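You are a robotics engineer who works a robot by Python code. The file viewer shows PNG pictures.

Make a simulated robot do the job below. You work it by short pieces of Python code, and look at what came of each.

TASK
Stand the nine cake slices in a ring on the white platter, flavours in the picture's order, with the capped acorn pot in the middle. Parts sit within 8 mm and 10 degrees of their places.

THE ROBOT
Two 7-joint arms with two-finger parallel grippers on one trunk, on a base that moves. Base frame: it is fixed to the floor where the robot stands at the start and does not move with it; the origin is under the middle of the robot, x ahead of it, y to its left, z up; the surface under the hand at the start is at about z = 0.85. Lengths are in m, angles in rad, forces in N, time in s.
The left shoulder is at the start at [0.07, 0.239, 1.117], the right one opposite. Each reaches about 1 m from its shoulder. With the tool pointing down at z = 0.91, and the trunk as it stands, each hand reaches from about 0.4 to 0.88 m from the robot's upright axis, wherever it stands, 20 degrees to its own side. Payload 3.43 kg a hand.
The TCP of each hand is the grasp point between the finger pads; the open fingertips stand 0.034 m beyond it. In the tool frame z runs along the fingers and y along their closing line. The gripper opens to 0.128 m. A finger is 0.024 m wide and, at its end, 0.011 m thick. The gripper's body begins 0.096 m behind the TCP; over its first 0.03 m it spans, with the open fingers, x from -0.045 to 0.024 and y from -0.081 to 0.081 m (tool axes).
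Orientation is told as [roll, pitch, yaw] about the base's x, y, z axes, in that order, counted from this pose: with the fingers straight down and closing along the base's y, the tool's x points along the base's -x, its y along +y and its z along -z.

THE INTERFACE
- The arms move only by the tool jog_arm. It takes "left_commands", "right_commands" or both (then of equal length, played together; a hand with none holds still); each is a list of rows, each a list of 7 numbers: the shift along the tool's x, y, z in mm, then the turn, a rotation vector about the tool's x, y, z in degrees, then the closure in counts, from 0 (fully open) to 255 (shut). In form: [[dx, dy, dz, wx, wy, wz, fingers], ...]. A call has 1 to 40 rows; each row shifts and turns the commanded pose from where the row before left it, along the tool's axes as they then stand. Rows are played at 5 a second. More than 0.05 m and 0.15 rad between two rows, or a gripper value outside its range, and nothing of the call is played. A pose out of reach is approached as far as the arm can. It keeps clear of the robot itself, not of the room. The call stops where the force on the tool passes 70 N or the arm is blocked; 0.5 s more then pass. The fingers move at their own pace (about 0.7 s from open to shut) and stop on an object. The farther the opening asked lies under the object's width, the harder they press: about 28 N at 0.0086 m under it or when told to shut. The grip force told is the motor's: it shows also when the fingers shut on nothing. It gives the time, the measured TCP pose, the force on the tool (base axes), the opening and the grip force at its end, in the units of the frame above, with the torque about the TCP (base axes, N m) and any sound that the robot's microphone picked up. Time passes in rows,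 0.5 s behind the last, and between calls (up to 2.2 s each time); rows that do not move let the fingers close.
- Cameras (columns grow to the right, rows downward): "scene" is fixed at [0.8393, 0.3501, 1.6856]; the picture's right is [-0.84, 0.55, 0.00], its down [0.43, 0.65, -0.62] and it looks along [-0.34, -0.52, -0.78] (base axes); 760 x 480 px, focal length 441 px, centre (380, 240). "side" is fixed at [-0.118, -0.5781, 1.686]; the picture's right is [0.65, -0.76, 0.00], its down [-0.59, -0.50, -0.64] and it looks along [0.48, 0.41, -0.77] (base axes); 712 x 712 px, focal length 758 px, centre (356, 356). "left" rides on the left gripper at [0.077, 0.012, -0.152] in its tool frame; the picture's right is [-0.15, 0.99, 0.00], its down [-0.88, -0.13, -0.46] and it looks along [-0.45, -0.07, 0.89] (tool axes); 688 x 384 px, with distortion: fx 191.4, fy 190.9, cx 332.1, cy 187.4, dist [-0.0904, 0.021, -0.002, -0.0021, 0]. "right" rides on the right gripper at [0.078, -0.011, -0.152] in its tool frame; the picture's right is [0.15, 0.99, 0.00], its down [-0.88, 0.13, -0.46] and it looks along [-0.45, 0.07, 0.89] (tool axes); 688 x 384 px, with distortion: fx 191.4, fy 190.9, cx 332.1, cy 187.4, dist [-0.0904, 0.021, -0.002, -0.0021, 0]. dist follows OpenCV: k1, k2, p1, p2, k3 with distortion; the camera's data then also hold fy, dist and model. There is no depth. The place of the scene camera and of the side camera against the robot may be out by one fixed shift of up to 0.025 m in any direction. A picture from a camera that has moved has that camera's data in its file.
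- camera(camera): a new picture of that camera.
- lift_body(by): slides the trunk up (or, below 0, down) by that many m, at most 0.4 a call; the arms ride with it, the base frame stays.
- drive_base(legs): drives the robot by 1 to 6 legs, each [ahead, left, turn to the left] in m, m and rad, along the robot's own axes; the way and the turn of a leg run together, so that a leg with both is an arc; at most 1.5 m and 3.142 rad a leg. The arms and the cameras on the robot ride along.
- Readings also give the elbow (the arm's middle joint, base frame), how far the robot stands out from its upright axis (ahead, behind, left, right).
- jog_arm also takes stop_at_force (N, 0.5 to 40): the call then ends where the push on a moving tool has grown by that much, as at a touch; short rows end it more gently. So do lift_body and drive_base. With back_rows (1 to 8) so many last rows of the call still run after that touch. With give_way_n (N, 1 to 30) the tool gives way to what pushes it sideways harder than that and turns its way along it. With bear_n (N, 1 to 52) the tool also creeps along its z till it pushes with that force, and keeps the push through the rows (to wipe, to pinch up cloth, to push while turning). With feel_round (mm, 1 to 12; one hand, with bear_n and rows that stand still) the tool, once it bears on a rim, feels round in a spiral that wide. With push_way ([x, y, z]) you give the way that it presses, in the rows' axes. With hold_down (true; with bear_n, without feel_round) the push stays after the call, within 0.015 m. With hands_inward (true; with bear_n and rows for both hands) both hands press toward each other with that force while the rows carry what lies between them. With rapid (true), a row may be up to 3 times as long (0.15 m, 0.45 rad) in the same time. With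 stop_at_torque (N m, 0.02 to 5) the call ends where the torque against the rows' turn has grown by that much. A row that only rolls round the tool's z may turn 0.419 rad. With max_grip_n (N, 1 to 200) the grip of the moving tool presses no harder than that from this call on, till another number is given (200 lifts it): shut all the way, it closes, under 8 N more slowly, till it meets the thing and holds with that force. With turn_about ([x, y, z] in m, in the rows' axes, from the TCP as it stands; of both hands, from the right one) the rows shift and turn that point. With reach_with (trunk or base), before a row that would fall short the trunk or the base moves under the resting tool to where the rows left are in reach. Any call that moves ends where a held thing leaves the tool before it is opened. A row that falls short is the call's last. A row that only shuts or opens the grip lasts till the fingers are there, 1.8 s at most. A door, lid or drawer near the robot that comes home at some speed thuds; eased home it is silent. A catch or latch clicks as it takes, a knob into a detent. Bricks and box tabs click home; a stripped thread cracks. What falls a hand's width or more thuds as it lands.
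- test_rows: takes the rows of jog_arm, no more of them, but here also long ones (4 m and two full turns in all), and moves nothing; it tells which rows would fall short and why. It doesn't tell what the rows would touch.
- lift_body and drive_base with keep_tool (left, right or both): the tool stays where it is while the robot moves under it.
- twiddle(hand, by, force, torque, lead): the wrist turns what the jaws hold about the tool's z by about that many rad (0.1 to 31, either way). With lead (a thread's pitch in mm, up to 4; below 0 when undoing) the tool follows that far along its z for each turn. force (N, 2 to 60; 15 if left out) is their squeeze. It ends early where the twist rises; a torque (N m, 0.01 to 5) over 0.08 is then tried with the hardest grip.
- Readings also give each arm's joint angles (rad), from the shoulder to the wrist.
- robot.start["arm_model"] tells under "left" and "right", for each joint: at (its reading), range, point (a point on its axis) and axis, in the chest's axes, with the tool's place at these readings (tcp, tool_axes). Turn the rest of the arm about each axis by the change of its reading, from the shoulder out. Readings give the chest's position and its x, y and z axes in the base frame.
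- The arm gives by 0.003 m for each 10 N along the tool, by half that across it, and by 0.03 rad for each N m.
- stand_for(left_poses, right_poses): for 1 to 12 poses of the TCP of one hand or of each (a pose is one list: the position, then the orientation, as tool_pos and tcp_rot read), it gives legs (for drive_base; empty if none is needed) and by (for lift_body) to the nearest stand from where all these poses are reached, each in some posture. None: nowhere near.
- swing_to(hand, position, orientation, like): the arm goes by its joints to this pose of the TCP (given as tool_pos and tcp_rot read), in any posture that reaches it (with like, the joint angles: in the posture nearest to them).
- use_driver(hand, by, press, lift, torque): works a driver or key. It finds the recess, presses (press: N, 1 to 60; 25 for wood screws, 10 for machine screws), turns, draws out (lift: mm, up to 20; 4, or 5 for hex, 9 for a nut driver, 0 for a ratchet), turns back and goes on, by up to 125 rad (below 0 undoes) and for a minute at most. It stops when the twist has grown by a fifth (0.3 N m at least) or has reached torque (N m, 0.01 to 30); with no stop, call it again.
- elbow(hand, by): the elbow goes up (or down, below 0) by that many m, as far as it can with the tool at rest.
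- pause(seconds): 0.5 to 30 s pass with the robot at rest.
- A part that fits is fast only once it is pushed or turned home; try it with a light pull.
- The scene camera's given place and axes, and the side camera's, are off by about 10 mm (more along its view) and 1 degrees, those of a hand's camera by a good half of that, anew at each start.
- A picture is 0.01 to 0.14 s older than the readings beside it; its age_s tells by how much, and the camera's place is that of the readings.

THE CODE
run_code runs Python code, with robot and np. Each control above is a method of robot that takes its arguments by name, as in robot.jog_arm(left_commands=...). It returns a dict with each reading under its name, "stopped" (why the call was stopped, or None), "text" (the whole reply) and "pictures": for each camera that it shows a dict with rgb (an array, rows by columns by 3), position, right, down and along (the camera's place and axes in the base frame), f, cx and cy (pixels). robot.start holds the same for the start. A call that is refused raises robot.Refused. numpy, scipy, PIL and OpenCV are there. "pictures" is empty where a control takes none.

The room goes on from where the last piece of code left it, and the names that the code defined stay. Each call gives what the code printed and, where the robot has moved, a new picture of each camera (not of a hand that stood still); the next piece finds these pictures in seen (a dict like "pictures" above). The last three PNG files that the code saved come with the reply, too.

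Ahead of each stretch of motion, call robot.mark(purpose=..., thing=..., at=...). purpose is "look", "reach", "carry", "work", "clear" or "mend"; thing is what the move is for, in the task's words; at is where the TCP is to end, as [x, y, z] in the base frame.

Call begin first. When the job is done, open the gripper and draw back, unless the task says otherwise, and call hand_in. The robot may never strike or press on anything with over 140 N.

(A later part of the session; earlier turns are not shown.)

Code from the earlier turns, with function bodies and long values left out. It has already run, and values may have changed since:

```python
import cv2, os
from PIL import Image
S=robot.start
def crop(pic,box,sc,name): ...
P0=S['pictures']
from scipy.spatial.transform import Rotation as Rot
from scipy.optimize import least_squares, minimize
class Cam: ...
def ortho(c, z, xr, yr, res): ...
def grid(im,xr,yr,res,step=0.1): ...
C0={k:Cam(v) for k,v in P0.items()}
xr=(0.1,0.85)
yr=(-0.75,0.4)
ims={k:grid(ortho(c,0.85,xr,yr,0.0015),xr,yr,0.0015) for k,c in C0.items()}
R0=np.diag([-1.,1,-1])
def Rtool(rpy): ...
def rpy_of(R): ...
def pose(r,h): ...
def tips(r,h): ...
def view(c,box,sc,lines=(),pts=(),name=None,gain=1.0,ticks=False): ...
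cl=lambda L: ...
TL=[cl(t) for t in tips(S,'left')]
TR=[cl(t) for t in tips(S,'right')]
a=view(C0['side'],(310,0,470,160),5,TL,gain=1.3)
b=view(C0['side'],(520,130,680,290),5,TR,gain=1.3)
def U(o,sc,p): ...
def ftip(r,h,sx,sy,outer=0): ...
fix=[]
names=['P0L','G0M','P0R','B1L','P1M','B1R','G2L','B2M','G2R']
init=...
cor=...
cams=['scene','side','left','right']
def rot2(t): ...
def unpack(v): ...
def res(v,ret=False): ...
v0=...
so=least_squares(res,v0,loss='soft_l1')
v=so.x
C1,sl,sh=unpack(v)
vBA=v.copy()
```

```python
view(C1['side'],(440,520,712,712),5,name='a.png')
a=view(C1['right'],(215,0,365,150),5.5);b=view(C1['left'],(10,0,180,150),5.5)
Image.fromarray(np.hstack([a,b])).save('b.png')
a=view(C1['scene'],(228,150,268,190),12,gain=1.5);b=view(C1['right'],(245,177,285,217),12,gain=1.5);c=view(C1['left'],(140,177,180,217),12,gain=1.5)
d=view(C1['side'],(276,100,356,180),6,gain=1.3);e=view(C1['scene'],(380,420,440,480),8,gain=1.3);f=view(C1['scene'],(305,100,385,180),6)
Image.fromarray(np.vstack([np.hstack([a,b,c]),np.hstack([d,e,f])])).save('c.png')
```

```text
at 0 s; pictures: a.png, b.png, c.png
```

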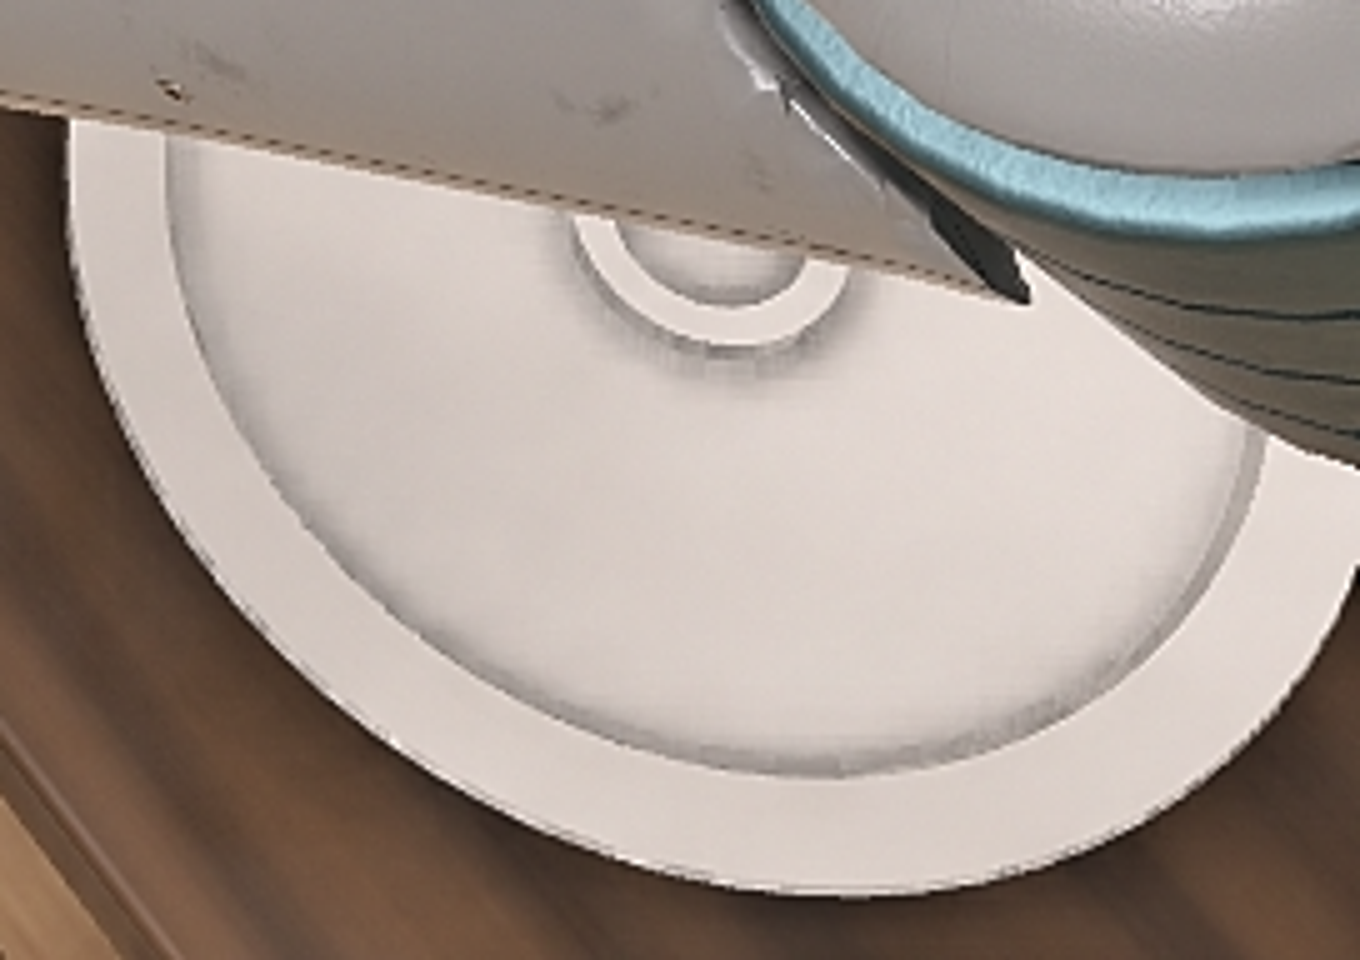

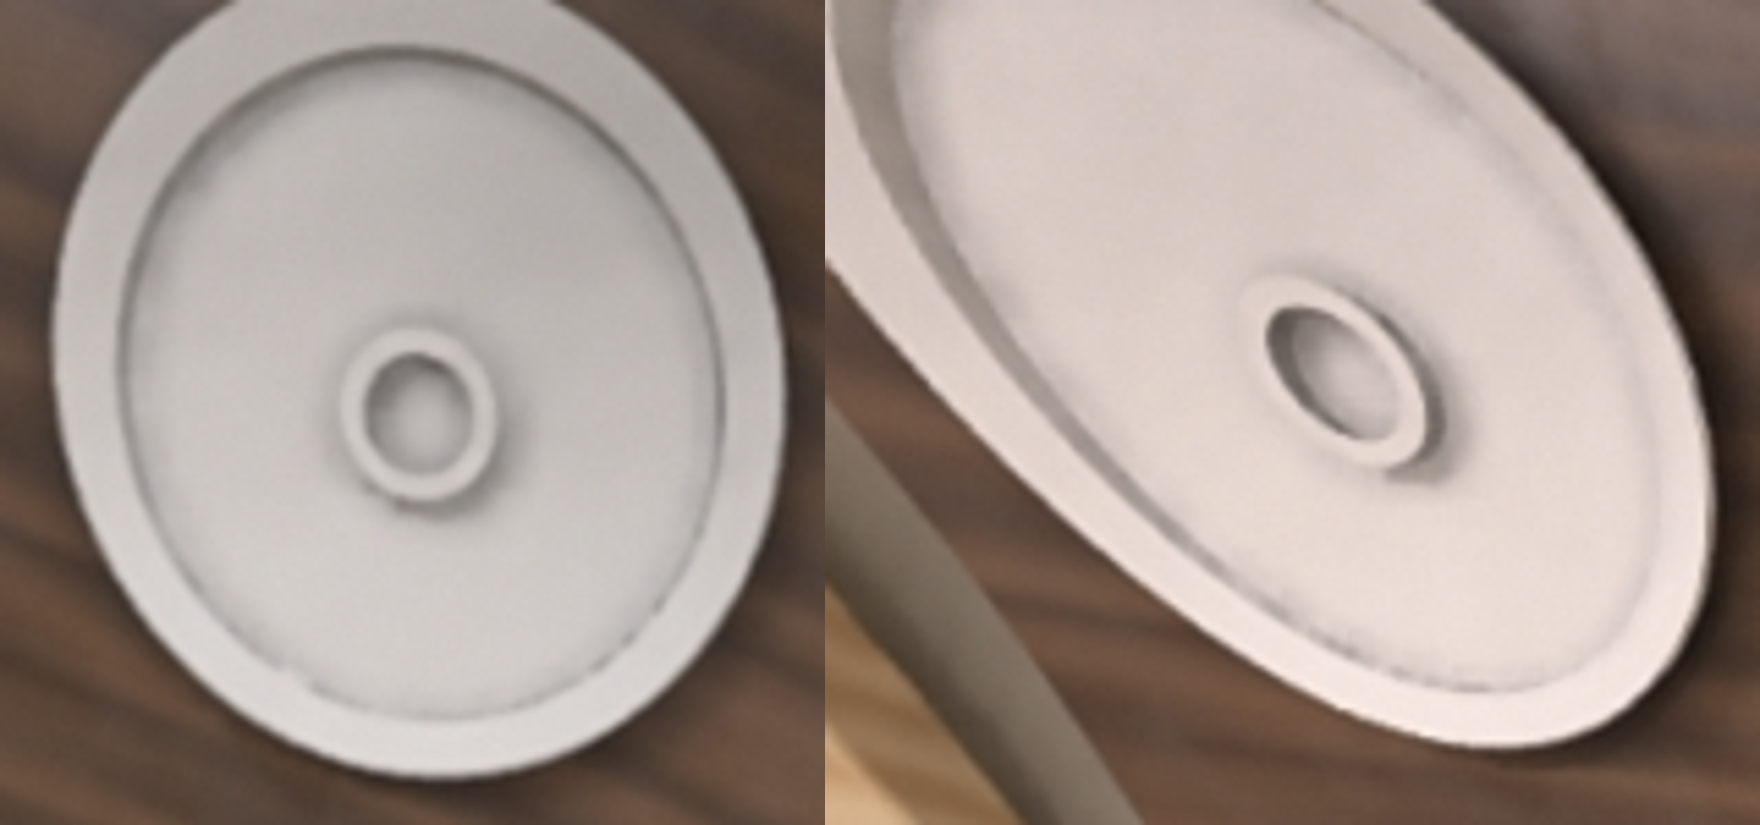

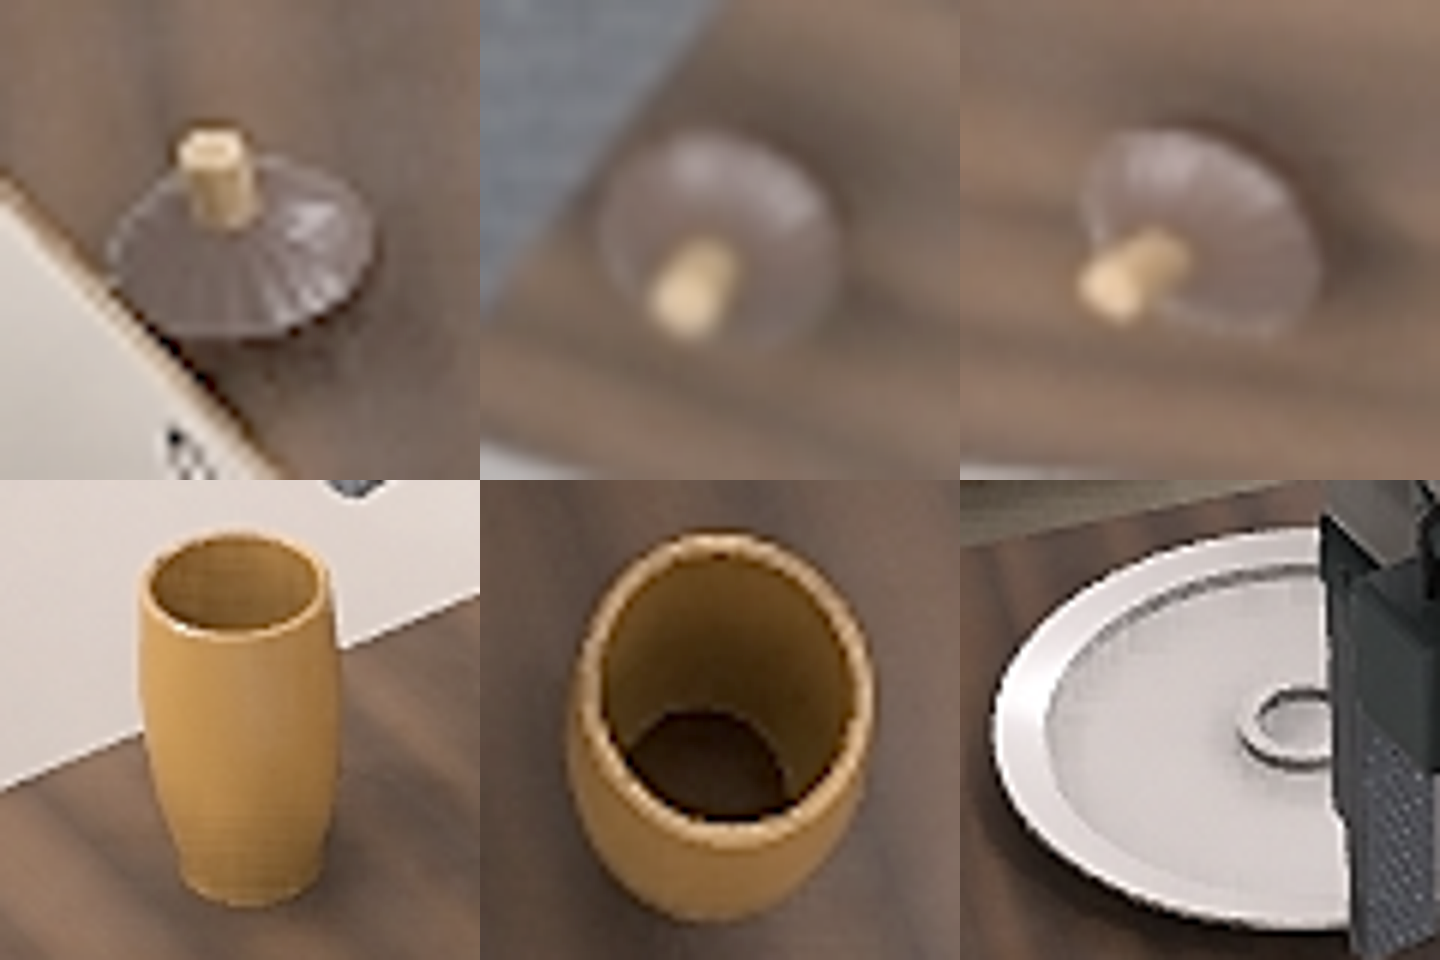

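```python
circ=[]
def addc(cam,o,sc,off,key,L):
    for p in L: circ.append((cam,key,U(o,sc,np.array(p)-off)))
a=('side',(440,520),5,(0,0))
addc(*a,'rim',[(68,150),(72,250),(100,380),(170,525),(290,665),(440,775),(620,860),(850,897),(1050,865),(1220,765),(1330,635)])
addc(*a,'well',[(165,170),(178,280),(235,420),(330,550),(480,675),(640,748),(820,778),(1000,740),(1150,650),(1240,530),(1266,450)])
addc(*a,'wellb',[(1245,450),(1225,520),(1175,600)])
addc(*a,'co',[(577,225),(600,280),(660,330),(730,345),(800,328),(845,280)])
addc(*a,'ci',[(613,228),(650,282),(730,307),(785,290),(805,265)])
addc(*a,'cob',[(660,360),(730,377),(800,358)])
a=('right',(215,0),5.5,(0,0))
addc(*a,'rim',[(52,340),(80,175),(170,48),(640,72),(740,210),(785,400),(745,590),(620,730),(440,780),(260,725),(120,590)])
addc(*a,'well',[(117,360),(160,185),(270,75),(400,44),(560,90),(680,220),(726,400),(690,570),(590,680),(450,720),(300,685),(165,540)])
addc(*a,'co',[(340,410),(415,325),(497,412),(420,503)]); addc(*a,'ci',[(363,412),(417,352),(474,412),(420,476)])
a=('left',(10,0),5.5,(825,0))
addc(*a,'rim',[(825,262),(1000,460),(1200,625),(1370,720),(1500,750),(1630,712),(1700,610),(1713,500),(1680,330),(1590,170),(1430,5)])
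addc(*a,'well',[(833,30),(870,170),(1000,380),(1180,560),(1350,662),(1480,692),(1600,650),(1655,550),(1420,70)])
addc(*a,'wellb',[(893,50),(930,210),(1050,400),(1180,535)])
addc(*a,'ci',[(1266,340),(1305,307),(1380,350),(1403,410),(1372,440),(1300,405)]); addc(*a,'co',[(1340,287),(1405,350),(1427,420),(1385,468)]); addc(*a,'cob',[(1445,430),(1430,472),(1400,483)])
a=('scene',(305,100),6,(960,480))
addc(*a,'rim',[(992,725),(1040,630),(1150,560),(1300,528),(1040,825),(1170,900),(1320,928)])
addc(*a,'well',[(1045,720),(1090,640),(1190,583),(1300,563),(1100,820),(1250,872)]); addc(*a,'ci',[(1258,722),(1305,688),(1300,750)])
a=('side',(276,100),6,(0,480)); addc(*a,'pr',[(140,590),(238,532),(331,585),(235,640)]); addc(*a,'pb',[(183,880),(250,908),(318,878)])
addc('scene',(380,420),8,(480,480),'pr',[(582,690),(722,533),(873,690),(735,846),(625,580),(835,590),(830,800),(625,795)])
addc('left',(235,0),5,(0,0),'pr',[(1055,935),(1100,890),(1152,920),(1120,972)])
addc('scene',(228,150),12,(0,0),'cb',[(108,255),(240,338),(375,245),(300,165),(330,310),(150,318)])
addc('right',(245,177),12,(480,0),'cb',[(598,220),(700,130),(843,250),(800,165),(790,335)])
addc('left',(140,177),12,(960,0),'cb',[(1080,200),(1150,130),(1270,170),(1322,265),(1270,335)])
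knob=[('scene',U((228,150),12,(212,150))),('right',U((245,177),12,(206,302))),('left',U((140,177),12,(150,292)))]
pn=['px','py','rimr','rimz','wellr','wellz','wellbr','floor','cor','cir','cz','potx','poty','prr','prz','pbr','capx','capy','cbr','cbz','knobz']
p0=[.32,-.545,.14,.87,.117,.865,.116,.858,.03,.022,.866,.69,.21,.025,.95,.02,.63,-.6,.03,.865,.9]
def circs(g,zt):
    pc=(g['px'],g['py']); po=(g['potx'],g['poty'])
    return {'rim':(pc,g['rimr'],g['rimz']),'well':(pc,g['wellr'],g['wellz']),'wellb':(pc,g['wellbr'],g['floor']),'co':(pc,g['cor'],g['cz']),'ci':(pc,g['cir'],g['cz']),'cob':(pc,g['cor'],g['floor']),
      'pr':(po,g['prr'],g['prz']),'pb':(po,g['pbr'],zt-0.003),'cb':((g['capx'],g['capy']),g['cbr'],g['cbz'])}
def cres(c,uv,ctr,r,z):
    X=c.onz(uv,z); d=X[:2]-ctr; n=d/np.linalg.norm(d); Y=np.r_[ctr+n*r,z]
    t=c.proj(Y+1e-4*np.r_[-n[1],n[0],0])-c.proj(Y); t/=np.linalg.norm(t); e=uv-c.proj(Y)
    return t[0]*e[1]-t[1]*e[0]
def res2(v):
    r=list(res(v[:55])); C,_,sh=unpack(v[:55]); g=dict(zip(pn,v[55:])); cs=circs(g,sh[3])
    for cam,key,uv in circ: r.append(cres(C[cam],uv,np.array(cs[key][0]),*cs[key][1:])/0.6)
    for cam,uv in knob: r+=list((C[cam].proj([g['capx'],g['capy'],g['knobz']])-uv)/0.5)
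    return np.array(r)
so=least_squares(res2,np.r_[vBA,p0],loss='soft_l1',x_scale=0.01); v=so.x; vBA2=v.copy()
C1,sl,sh=unpack(v[:55]); print(v[:24].reshape(4,6)); print(sh)
for n in names: print(n,sl[n][:2],np.degrees(sl[n][2]))
sd=np.sqrt(np.diag(np.linalg.inv(so.jac.T@so.jac)))
G=dict(zip(pn,v[55:]))
for k,s_ in zip(pn,sd[55:]): print(k,round(G[k],4),round(s_,4))
print(np.round(so.fun[-len(circ)-6:],1))
```

```text
[[ 0.0046 -0.0082  0.0502  0.0037  0.001  -0.0005]
 [ 0.0033  0.0157  0.0045  0.0036 -0.012   0.0059]
 [ 0.0044  0.0009  0.0022 -0.001   0.0018  0.0065]
 [ 0.0056  0.0044 -0.0027  0.0117  0.0063  0.0005]]
[0.0646 0.0115 0.0344 0.856 ]
P0L [0.3796 0.0861] -13.543362255890242
G0M [ 0.3673 -0.0264] 161.64685803999416
P0R [ 0.3259 -0.1298] -17.69505331466462
B1L [0.4999 0.0562] 165.10010226572044
P1M [ 0.4536 -0.0334] -12.047706454330855
B1R [ 0.4439 -0.1608] 163.77028364029832
G2L [0.5869 0.0337] -15.79217891915692
B2M [ 0.5746 -0.0785] 167.9007705740727
G2R [ 0.531 -0.184] -11.010920388687527
px 0.3122 0.0013
py -0.5351 0.0012
rimr 0.1453 0.0006
rimz 0.8676 0.0016
wellr 0.1214 0.0005
wellz 0.8655 0.0017
wellbr 0.1195 0.0008
floor 0.8577 0.002
cor 0.0317 0.0004
cir 0.0224 0.0003
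cz 0.8659 0.0016
potx 0.681 0.0014
poty 0.2022 0.0013
prr 0.0268 0.0003
prz 0.9459 0.0017
pbr 0.0217 0.001
capx 0.6295 0.0014
capy -0.5919 0.0017
cbr 0.0293 0.0005
cbz 0.8633 0.0019
knobz 0.8915 0.0019
[-2.3 -1.6  0.4  1.5  0.6 -0.7  0.2  0.5  0.5 -1.  -0.2  0.3  0.4 -0.5 -0.9 -0.2  0.2  1.1 -1.2 -0.4  1.   0.8  0.   0.3 -1.5 -1.9 -0.3 -0.1 -1.4 -1.8 -0.9
  0.3  0.8 -0.5 -0.  -0.   3.4  4.2  4.   0.1  1.2 -0.2 -2.7 -1.9 -0.4  1.2  1.3  0.8  0.1  1.1 -0.6  0.3  0.5 -0.1  0.9  0.8  0.1  1.2  0.8 -0.7 -0.3 -1.6
 -0.1 -0.  -0.7  0.5 -0.  -0.  -0.5 -0.1  0.6  0.5 -0.8 -0.7  0.1  0.8  0.7 -0.1  0.6  0.2 -0.8 -1.5 -0.   1.7  1.3 -0.4 -1.  -0.6  0.3  1.1 -0.7  1.4  2.1
  1.5  0.2 -0.2  0.8  0.2 -1.  -0.1  1.7  0.8 -0.4 -0.5 -1.2  2.2  3.7  0.3 -0.6 -0.6  0.3 -2.5 -2.8  0.1  0.2 -0.5 -0.7 -0.4 -2.8 -5.2  0.1 -0.4  0.7 -0.1
  0.1  0.1 -0.3  0.2  0.3 -0.4  0.4  0.5  0.4  0.5 -0.4  0.3 -0.4  0.3 -1.4 -0.  -1.9 -2.   0.2 -0.4 -0.7 -0.5 -0.  -1.1  0.1  0.3  0.   0.5 -0.1  0.3 -0.3
  0.9  0.3  0.2  0.5  0.1 -0.4  0.   0.   0.2]
at 0 s; pictures: none, as the robot has not moved
```

```python
from scipy.spatial import ConvexHull
from scipy.ndimage import map_coordinates, gaussian_filter
# slice frame: origin midway between inner and outer cut-face corners, +x outward
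def slice_pts(q,nu=11,nt=12):
    L,wi,wo,dro,H0,dH,p,ap,ei,eo,p2=q
    phi0=np.arctan((wo-wi)/L); xi=wi/np.tan(phi0); ri=xi/np.cos(phi0); ro=(xi+L)/np.cos(phi0)
    u=np.linspace(-1,1,nu)[:,None]; b=1-np.abs(u)**p; b2=1-np.abs(u)**p2
    t=np.linspace(0,np.pi/2,nt)[None,:]; c=np.abs(np.cos(t)); s=np.sin(t)
    Ro=ro+dro*b; H=H0+dH*b2; rc=ri+(Ro-ri)*ap
    r=np.hstack([rc-(rc-ri)*c**ei,(rc+(Ro-rc)*c**eo)[:,::-1]]); z=np.hstack([H*s**ei,(H*s**eo)[:,::-1]])
    return np.stack([r*np.cos(u*phi0)-(xi+L/2),r*np.sin(u*phi0),z],-1)
def place(P,s,z):
    return np.concatenate([P[...,:2]@rot2(s[2]).T+s[:2],P[...,2:]+z],-1)
def hull2(c,X):
    uv=c.proj(X.reshape(-1,3)); h=ConvexHull(uv); return uv[h.vertices],h.equations,X.reshape(-1,3)[h.vertices]
q0=np.array([0.0646,0.0115,0.0344,0.010,0.055,0.018,2,0.5,0.8,0.8,2])
def outl(c,q,sl,z,ns=None):
    P=slice_pts(q); L=[]
    for n in (ns or sl):
        X=place(P,sl[n],z); L+=[cl(hull2(c,X)[2])]
        nrm=rot2(sl[n][2])@np.array([-0.34,0.94]); 
        if (c.pos[:2]-X[-1,0,:2])@nrm>0: L.append(cl(X[-1]))
        nrm=rot2(sl[n][2])@np.array([-0.34,-0.94]); 
        if (c.pos[:2]-X[0,0,:2])@nrm>0: L.append(cl(X[0]))
    return L
view(C1['side'],(200,170,490,400),4,outl(C1['side'],q0,sl,sh[3]),name='a.png')
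view(C1['scene'],(330,195,530,385),5,outl(C1['scene'],q0,sl,sh[3]),name='b.png')
view(C1['left'],(250,0,430,180),5,outl(C1['left'],q0,sl,sh[3]),name='c.png');
```

```text
at 0 s; pictures: a.png, b.png, c.png
```

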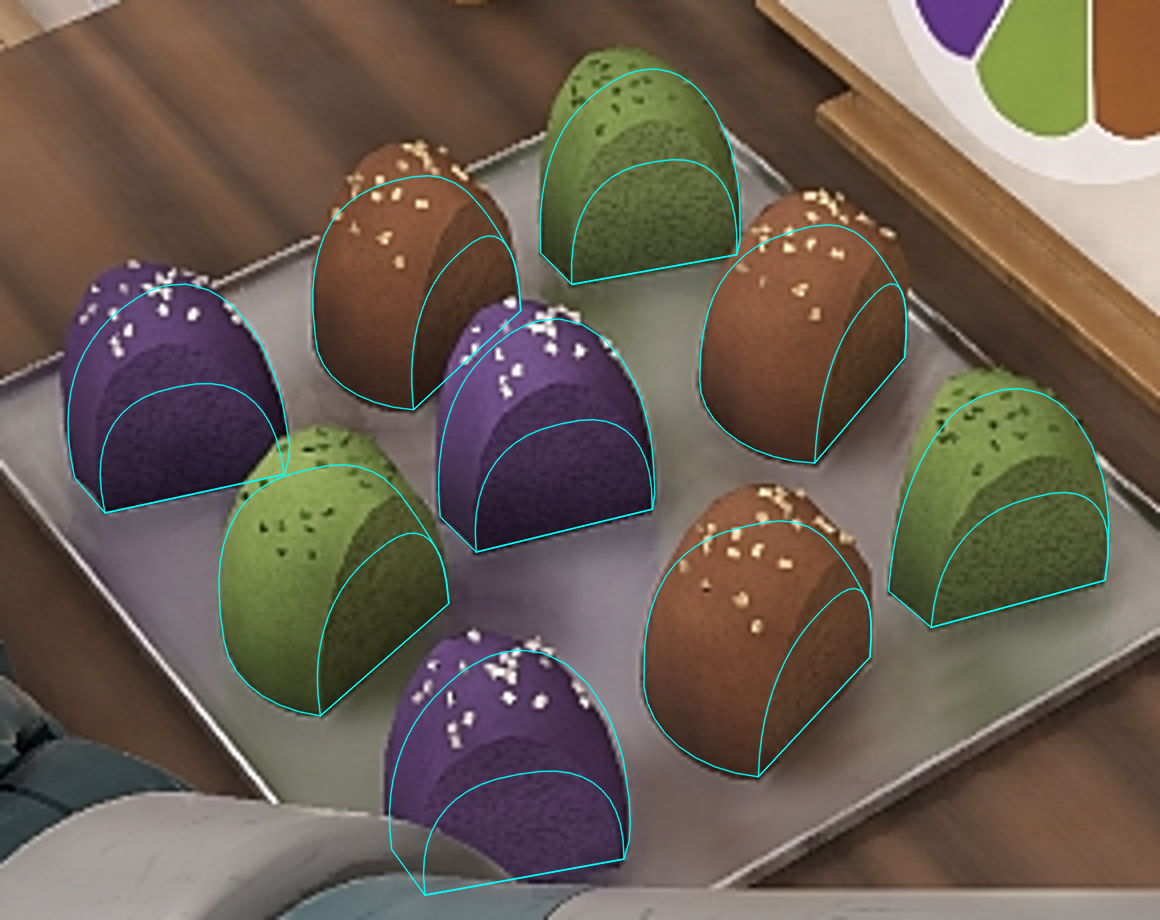

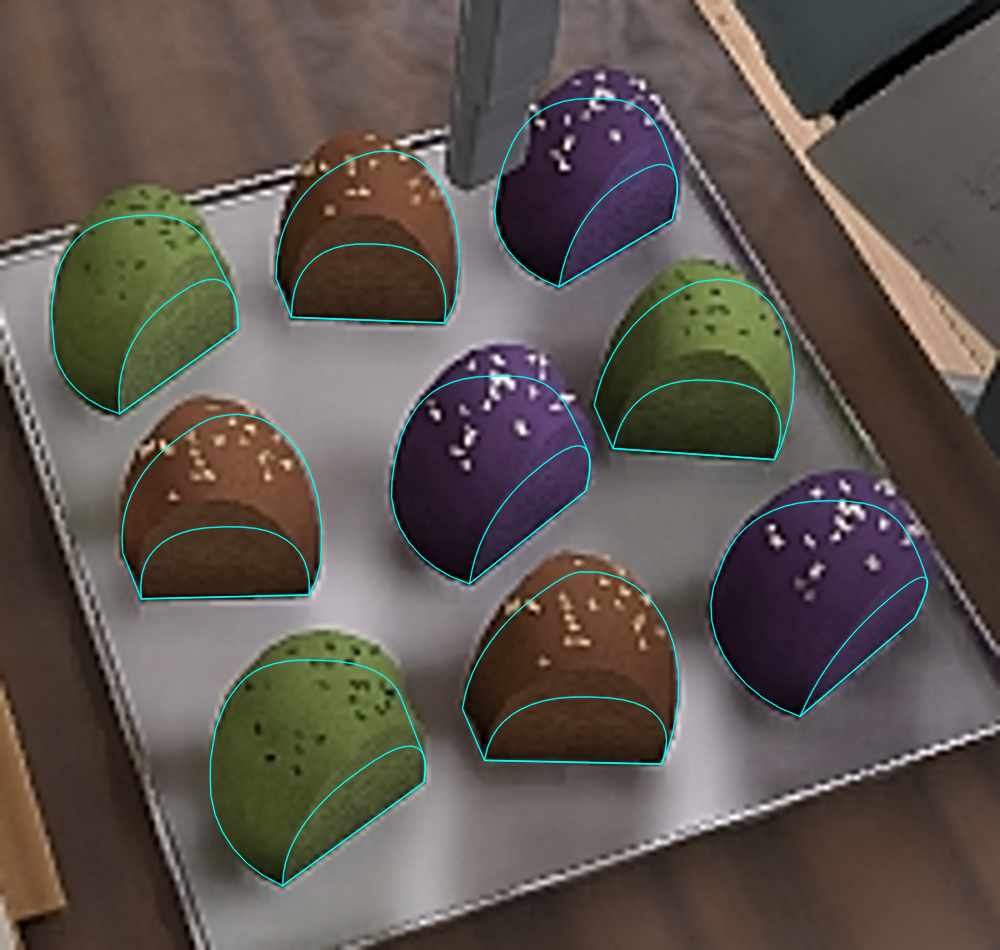

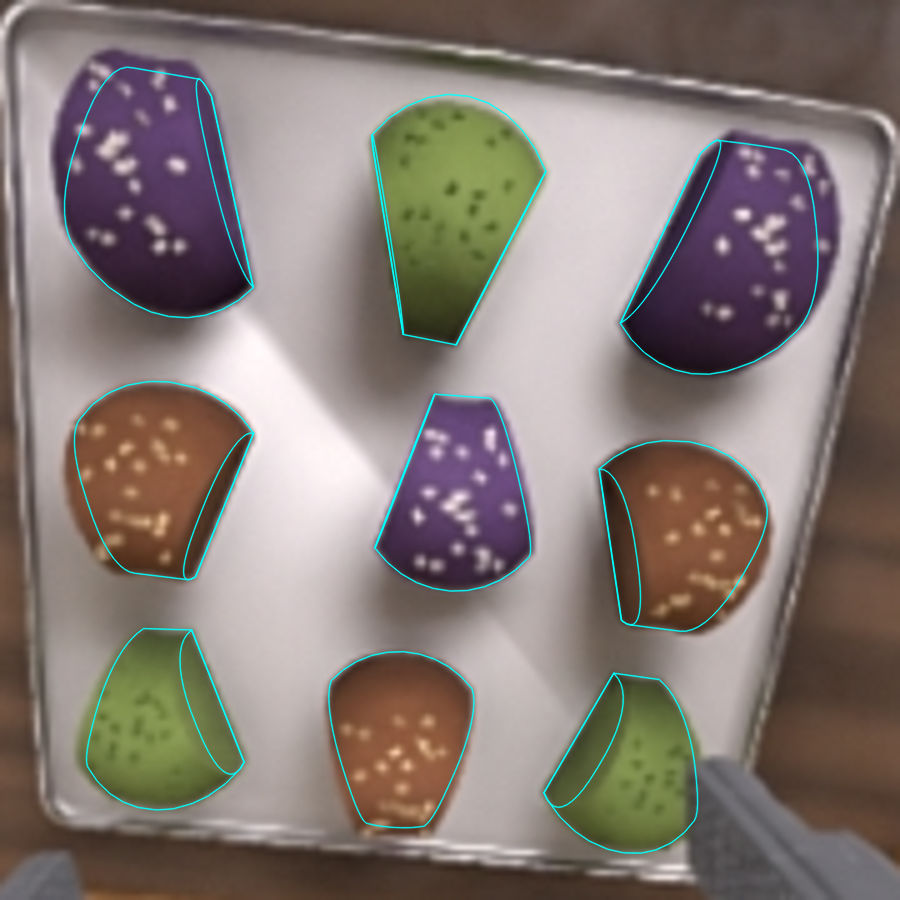

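```python
def resample(poly,step):
    P=cl(poly); d=np.linalg.norm(np.diff(P,axis=0),axis=1); s=np.r_[0,np.cumsum(d)]
    t=np.arange(0,s[-1],step); i=np.clip(np.searchsorted(s,t,side='right')-1,0,len(d)-1)
    T=(P[i+1]-P[i])/d[i,None]; pts=P[i]+T*(t-s[i])[:,None]
    N=np.c_[T[:,1],-T[:,0]]
    if np.mean(np.sum((pts-poly.mean(0))*N,1))<0: N=-N
    return pts,N
def feat(c):
    if not hasattr(c,'lab'):
        lab=cv2.cvtColor(c.rgb.astype('f4')/255,cv2.COLOR_RGB2Lab); lab[...,0]*=0.8
        c.lab=gaussian_filter(lab,(0.5,0.5,0))
    return c.lab
def edge_search(c,pts,N,rng,thr=3.0):
    lab=feat(c); o=np.arange(-rng-0.75,rng+0.76,0.25)
    Q=pts[:,None]+N[:,None]*o[None,:,None]-0.5
    prof=np.stack([map_coordinates(lab[...,k],[Q[...,1],Q[...,0]],order=1,mode='nearest') for k in range(3)],-1)
    g=np.linalg.norm(prof[:,6:]-prof[:,:-6],axis=-1)/1.5; oo=o[3:-3]
    g=gaussian_filter(g,(0,1.0),mode='nearest')
    k=np.argmax(g*np.exp(-0.5*(oo/(1.5*rng))**2),1); ok=(k>0)&(k<len(oo)-1)&(g[np.arange(len(k)),k]>thr)
    H,W=lab.shape[:2]; ok&=(pts[:,0]>3)&(pts[:,1]>3)&(pts[:,0]<W-3)&(pts[:,1]<H-3)
    return pts+N*oo[k][:,None],ok
def sdist(eq,pts): return (pts@eq[:,:2].T+eq[:,2]).max(1)
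def slice_edges(c,Xs,rng,occ=(),only=None,step=2.0):
    hs={n:hull2(c,X) for n,X in Xs.items()}; dd={n:np.linalg.norm(X.reshape(-1,3).mean(0)[:2]-c.pos[:2]) for n,X in Xs.items()}
    out={}
    for n in (only or Xs):
        pts,N=resample(hs[n][0],step); e,ok=edge_search(c,pts,N,rng)
        for m in Xs:
            if m!=n and dd[m]<dd[n]: ok&=sdist(hs[m][1],pts)>2
        for eq in occ: ok&=sdist(eq,pts)>2.5
        out[n]=e[ok]
    return out
def box(x,y,z): return np.array([[a,b,c] for a in x for b in y for c in z])
def finger_boxes(p,R,op):
    o=op/2; B=[]
    for s in (-1,1):
        B.append(box((-.0125,.0125),(s*o,s*(o+.012)),(0.034,-0.012))@R.T+p)
        B.append(box((-.014,.014),(s*o,s*(o+.018)),(-0.010,-0.10))@R.T+p)
    B.append(box((-.024,.024),(-.085,.085),(-0.096,-0.11))@R.T+p)
    return B
def boxdense(B,n=6):
    t=np.linspace(0,1,n); g=np.array([[a,b,c] for a in t for b in t for c in t])
    return B[0]+g[:,:1]*(B[4]-B[0])+g[:,1:2]*(B[2]-B[0])+g[:,2:]*(B[1]-B[0])
def occs(c,r,hands=('left','right')):
    O=[]
    for h in hands:
        for B in finger_boxes(*pose(r,h),r[h+'_opening']):
            q=(B-c.pos)@c.R
            if (q[:,2]>0.01).all() and (np.abs(q[:,:2]/q[:,2:])<2.6).all(): O.append(hull2(c,boxdense(B))[1])
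    return O
arch=[]
for cam,o,sc,sd,D in [('side',(200,170),4,-1,{'G2R':[(947,535),(975,487),(1010,463),(1045,456),(1080,470),(1100,505)],'P1M':[(482,480),(505,420),(535,390),(570,383),(605,392),(635,430)],'P0L':[(100,450),(118,380),(150,350),(180,343),(220,355),(255,390)],'G0M':[(325,650),(345,575),(375,520),(410,497),(435,520)],'B2M':[(820,390),(838,310),(865,255),(890,240)]}),
   ('scene',(330,195),5,1,{'B2M':[(146,560),(175,520),(225,500),(275,520),(305,560)],'G0M':[(622,410),(660,366),(708,351),(752,368),(777,410)],'B1L':[(495,725),(535,683),(587,668),(638,687),(662,725)]})]:
    for n,L in D.items(): arch.append((cam,n,-1 if sd*init[n][2]>0 else 0,np.array([U(o,sc,p) for p in L])))
for c in C0.values(): feat(c)
nb=len(vBA2); v=np.r_[vBA2,0.010,0.075,0.012,2,0.47,0.9,0.9,2]
import time; t0=time.time()
for it,rng in enumerate([3,2,1.5]):
    C,sl,sh=unpack(v[:55]); q=np.r_[sh[:3],v[nb:]]; P=slice_pts(q); Xs={n:place(P,sl[n],sh[3]) for n in names}
    E={k:slice_edges(C[k],Xs,rng,occs(C[k],S)) for k in cams}
    def res3(v):
        r=[res2(v[:nb])]; C,sl,sh=unpack(v[:55]); P=slice_pts(np.r_[sh[:3],v[nb:]]); Xs={n:place(P,sl[n],sh[3]) for n in names}
        for k in cams:
            for n in names:
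                if len(E[k][n]): r.append(sdist(hull2(C[k],Xs[n])[1],E[k][n])/0.8)
        for cam,n,i,pts in arch: r.append(sdist(hull2(C[cam],Xs[n][i])[1],pts)/0.5)
        return np.concatenate(r)
    so=least_squares(res3,v,loss='soft_l1',x_scale=np.r_[np.full(nb+3,0.01),np.full(5,0.5)],max_nfev=8); v=so.x
    print(it,so.cost,len(so.fun),v[51:55],v[nb:],time.time()-t0)
C1,sl,sh=unpack(v[:55]); q1=np.r_[sh[:3],v[nb:]]; vBA3=v.copy(); G=dict(zip(pn,v[55:nb]))
print(v[:24].reshape(4,6)); print({k:round(x,4) for k,x in G.items()})
for n in names: print(n,sl[n][:2],np.degrees(sl[n][2]))
view(C1['side'],(200,170,490,400),4,outl(C1['side'],q1,sl,sh[3]),name='a.png')
view(C1['scene'],(330,195,530,385),5,outl(C1['scene'],q1,sl,sh[3]),name='b.png')
Image.fromarray(np.hstack([view(C1['left'],(250,0,430,180),4.5,outl(C1['left'],q1,sl,sh[3])),view(C1['right'],(385,70,565,250),4.5,outl(C1['right'],q1,sl,sh[3]))])).save('c.png')
```

```text
0 439.0470580473069 2717 [0.0641 0.0119 0.0347 0.8545] [0.0098 0.0766 0.0069 2.4584 0.4761 0.7884 0.9897 2.0601] 11.286710977554321
1 312.1289014022037 2731 [0.0637 0.012  0.0346 0.8547] [0.0099 0.0767 0.0072 2.7501 0.4889 0.7664 1.0095 1.6979] 28.006301641464233
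2 273.39128812505464 2733 [0.0637 0.012  0.0347 0.8548] [0.0099 0.0767 0.0073 2.7501 0.4873 0.7683 1.0107 1.7426] 39.888755321502686
[[ 0.0049 -0.0062  0.0506  0.0061  0.0006  0.0005]
 [ 0.0032  0.0157  0.0067  0.0038 -0.0111  0.004 ]
 [ 0.0047  0.0008  0.0019 -0.0017  0.0008  0.0048]
 [ 0.0058  0.0041 -0.0035  0.0098  0.0059 -0.0006]]
{'px': np.float64(0.3128), 'py': np.float64(-0.5349), 'rimr': np.float64(0.1449), 'rimz': np.float64(0.8695), 'wellr': np.float64(0.1211), 'wellz': np.float64(0.8674), 'wellbr': np.float64(0.1191), 'floor': np.float64(0.8596), 'cor': np.float64(0.0317), 'cir': np.float64(0.0224), 'cz': np.float64(0.8677), 'potx': np.float64(0.6812), 'poty': np.float64(0.2018), 'prr': np.float64(0.0268), 'prz': np.float64(0.9454), 'pbr': np.float64(0.0212), 'capx': np.float64(0.6295), 'capy': np.float64(-0.5915), 'cbr': np.float64(0.0293), 'cbz': np.float64(0.8652), 'knobz': np.float64(0.8933)}
P0L [0.3803 0.0856] -13.426031335231592
G0M [ 0.3683 -0.0272] 161.95355152513923
P0R [ 0.3252 -0.1303] -18.476883245560987
B1L [0.4995 0.0551] 164.8095300343467
P1M [ 0.4538 -0.0339] -11.541790992608226
B1R [ 0.4439 -0.1617] 163.42285994461574
G2L [0.5871 0.0331] -16.02109413450865
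B2M [ 0.5752 -0.079 ] 168.47311417665128
G2R [ 0.5317 -0.184 ] -11.48211121822455
at 0 s; pictures: a.png, b.png, c.png
```

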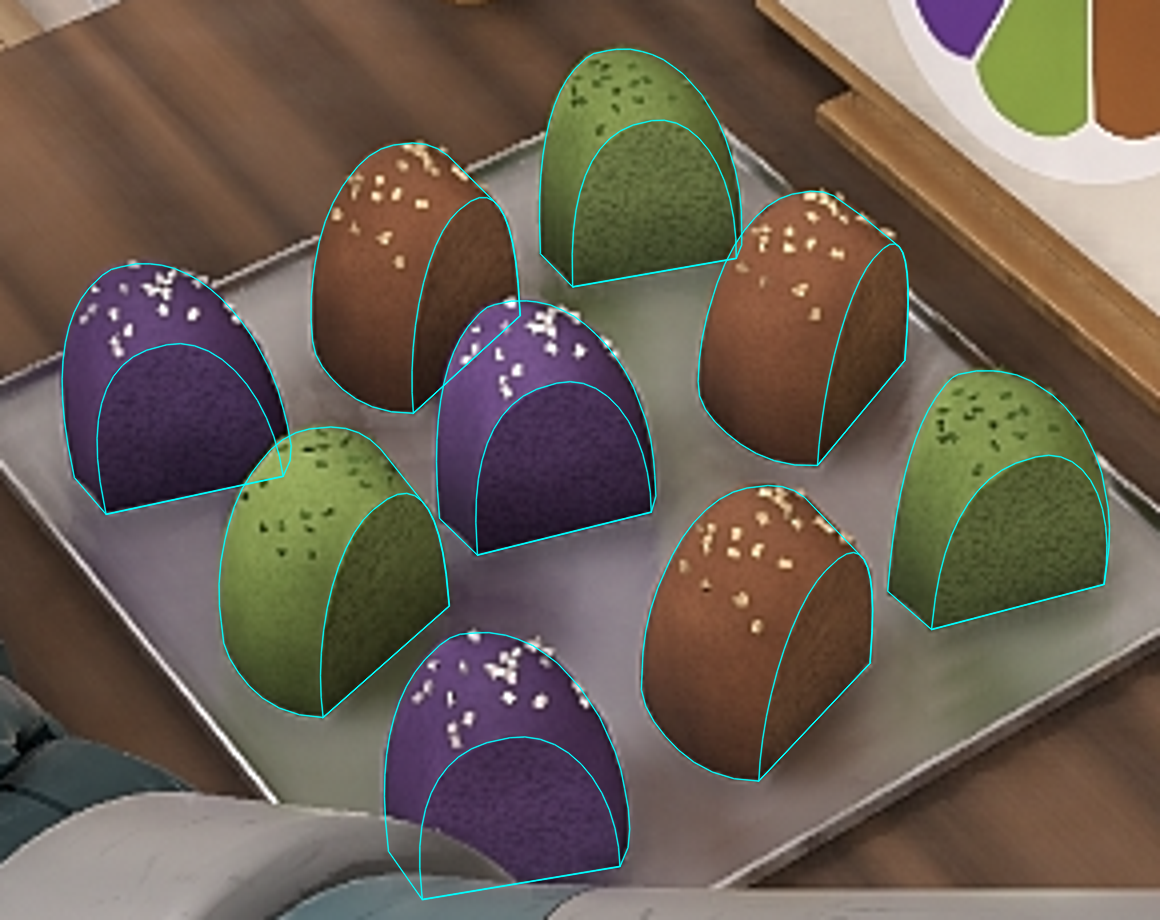

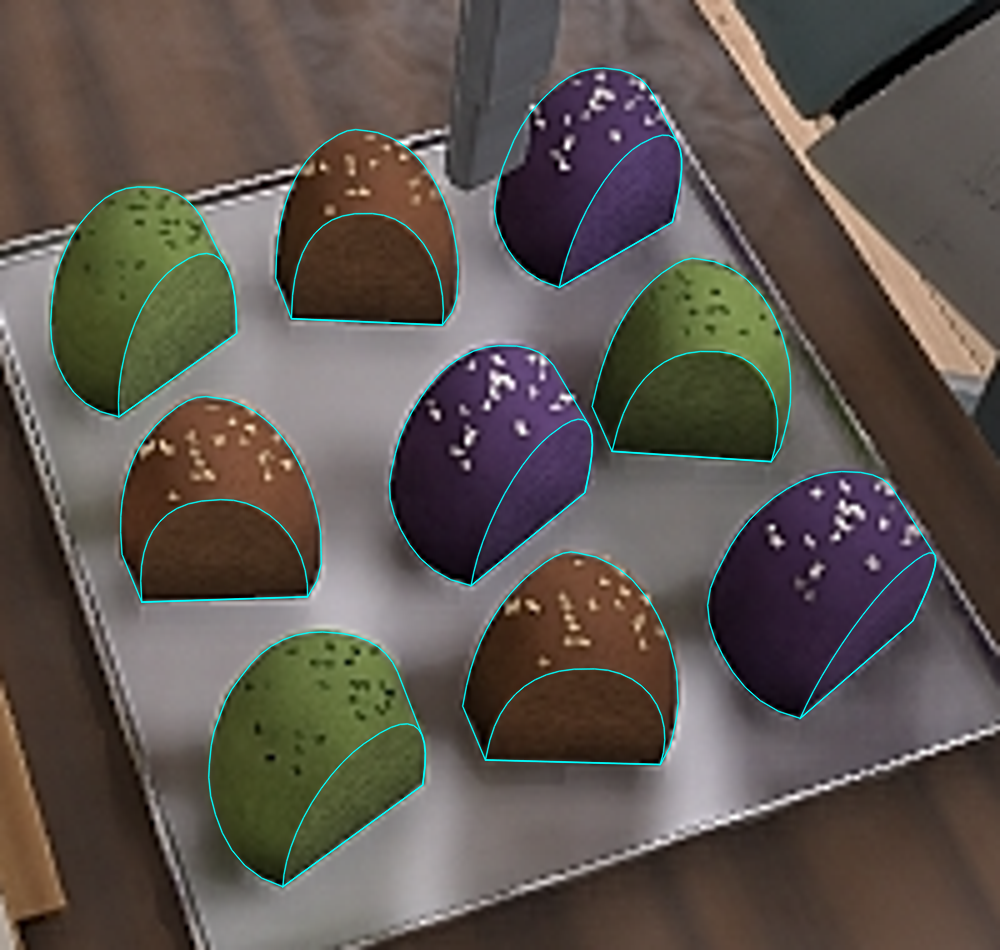

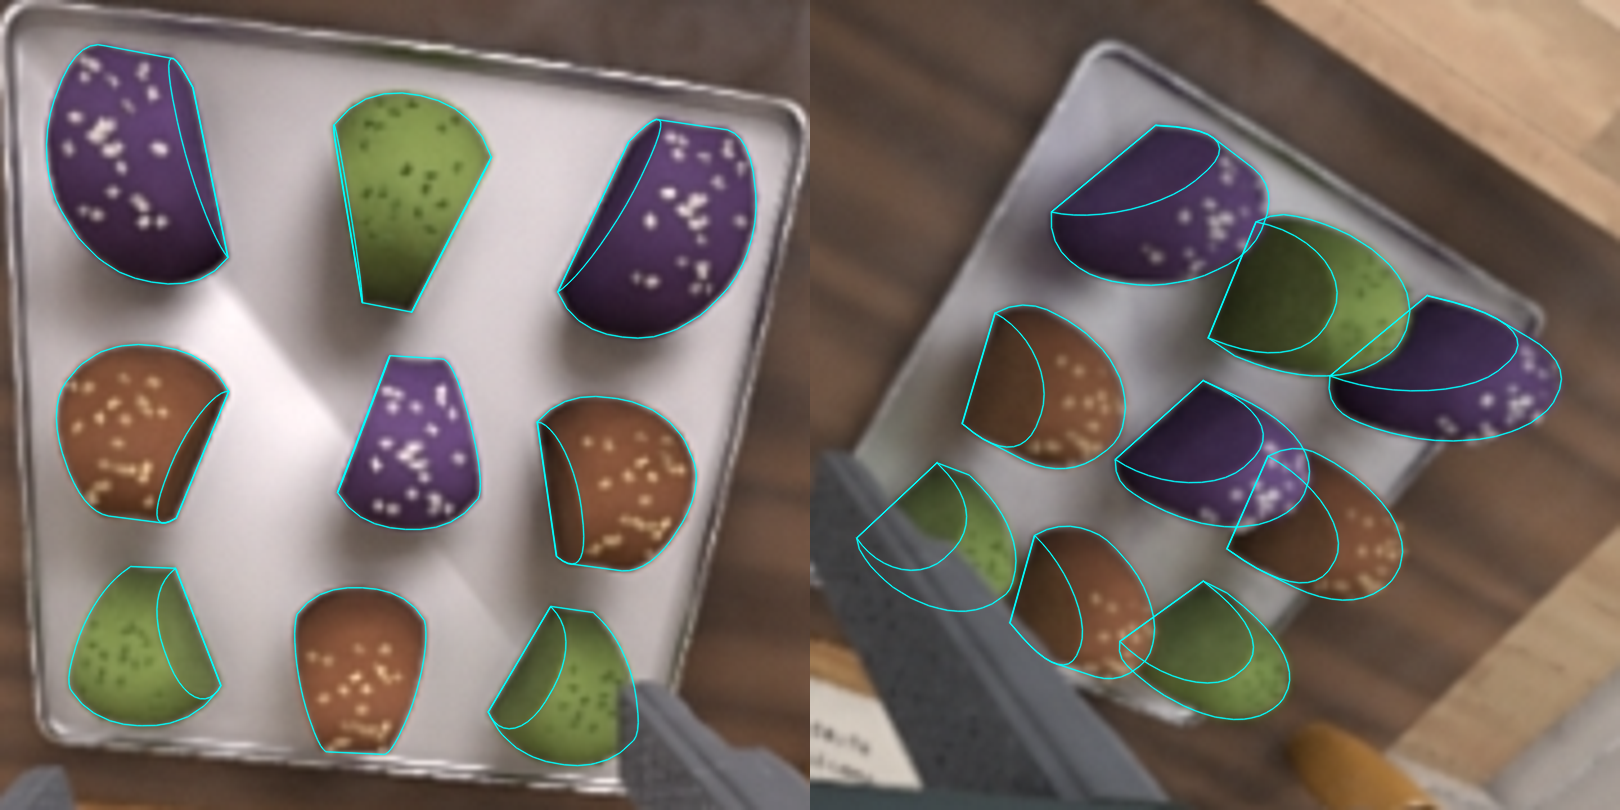

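```python
def tri(obs):
    A=np.zeros((3,3));b=np.zeros(3)
    for c,uv in obs:
        d=c.ray(np.array(uv,float)); M=np.eye(3)-np.outer(d,d); A+=M; b+=M@c.pos
    return np.linalg.solve(A,b)
BL=tri([(C1['side'],U((370,0),3.5,(68,597))),(C1['scene'],U((180,130),4,(651,1143)))])
BR=tri([(C1['side'],U((370,0),3.5,(712,1128))),(C1['scene'],U((180,130),4,(447,408))),(C1['right'],U((200,0),3.3,(498,684)))])
ctr=tri([(C1['side'],U((370,0),3.5,(357,473))),(C1['scene'],U((180,130),4,(430,747))),(C1['left'],(346,239))])
print(BL,BR,ctr)
ex=(BR-BL)/np.linalg.norm(BR-BL); ey=ctr-BL; ey-=ex*(ey@ex); ey/=np.linalg.norm(ey); en=np.cross(ex,ey); print(ex,ey,np.degrees(np.arctan2(ex[1],ex[0]))+90)
for uv in [(228,950),(100,42)]:
    d=C1['scene'].ray(U((180,130),4,uv)); c=C1['scene'].pos; print(c+d*((BL-c)@en)/(d@en))
a,b=np.meshgrid(np.arange(-0.01,0.46,0.0006),np.arange(0.33,-0.01,-0.0006))
X=BL+a[...,None]*ex+b[...,None]*ey
Image.fromarray(np.hstack([cv2.remap(C1[k].rgb,*[(C1[k].proj(X)[...,i]-.5).astype('f4') for i in (0,1)],cv2.INTER_CUBIC) for k in ('side','scene')])).save('a.png')
pc=np.array([G['px'],G['py']])
poses=[[*sl[n][:2],0.903,0,0,np.radians(-104)] for n in names]
r=robot.stand_for(right_poses=poses+[[G['potx'],G['poty'],0.96,0,0,0],[*pc,0.91,0,0,-2],[G['capx'],G['capy'],0.91,0,0,0]]); print(r['text'])
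for n,p in zip(names,poses): print(n,robot.stand_for(right_poses=[p])['text'])
print(robot.stand_for(right_poses=[[G['potx'],G['poty'],0.96,0,0,0]])['text'])
```

```text
[0.7361 0.0834 0.8625] [ 0.6272 -0.3417  0.864 ] [ 0.7457 -0.0671  0.9942]
[-0.2483 -0.9687  0.0034] [ 0.3254 -0.0801  0.9422] -14.375402593984177
[0.841  0.0615 1.1635]
[ 0.7328 -0.3581  1.1632]
legs: [[0.15, 0.0, 0.0]]
by: 0.3
P0L legs: []
by: 0.0
G0M legs: []
by: 0.0
P0R legs: [[-0.075, 0.0, 0.0]]
by: 0.0
B1L legs: []
by: 0.1
P1M legs: []
by: 0.0
B1R legs: []
by: 0.0
G2L legs: []
by: 0.0
B2M legs: []
by: 0.1
G2R legs: []
by: 0.1
legs: [[0.075, 0.075, 0.0], [0.0, 0.0, 0.262]]
by: 0.0
at 0 s; pictures: scene, side, a.png
```

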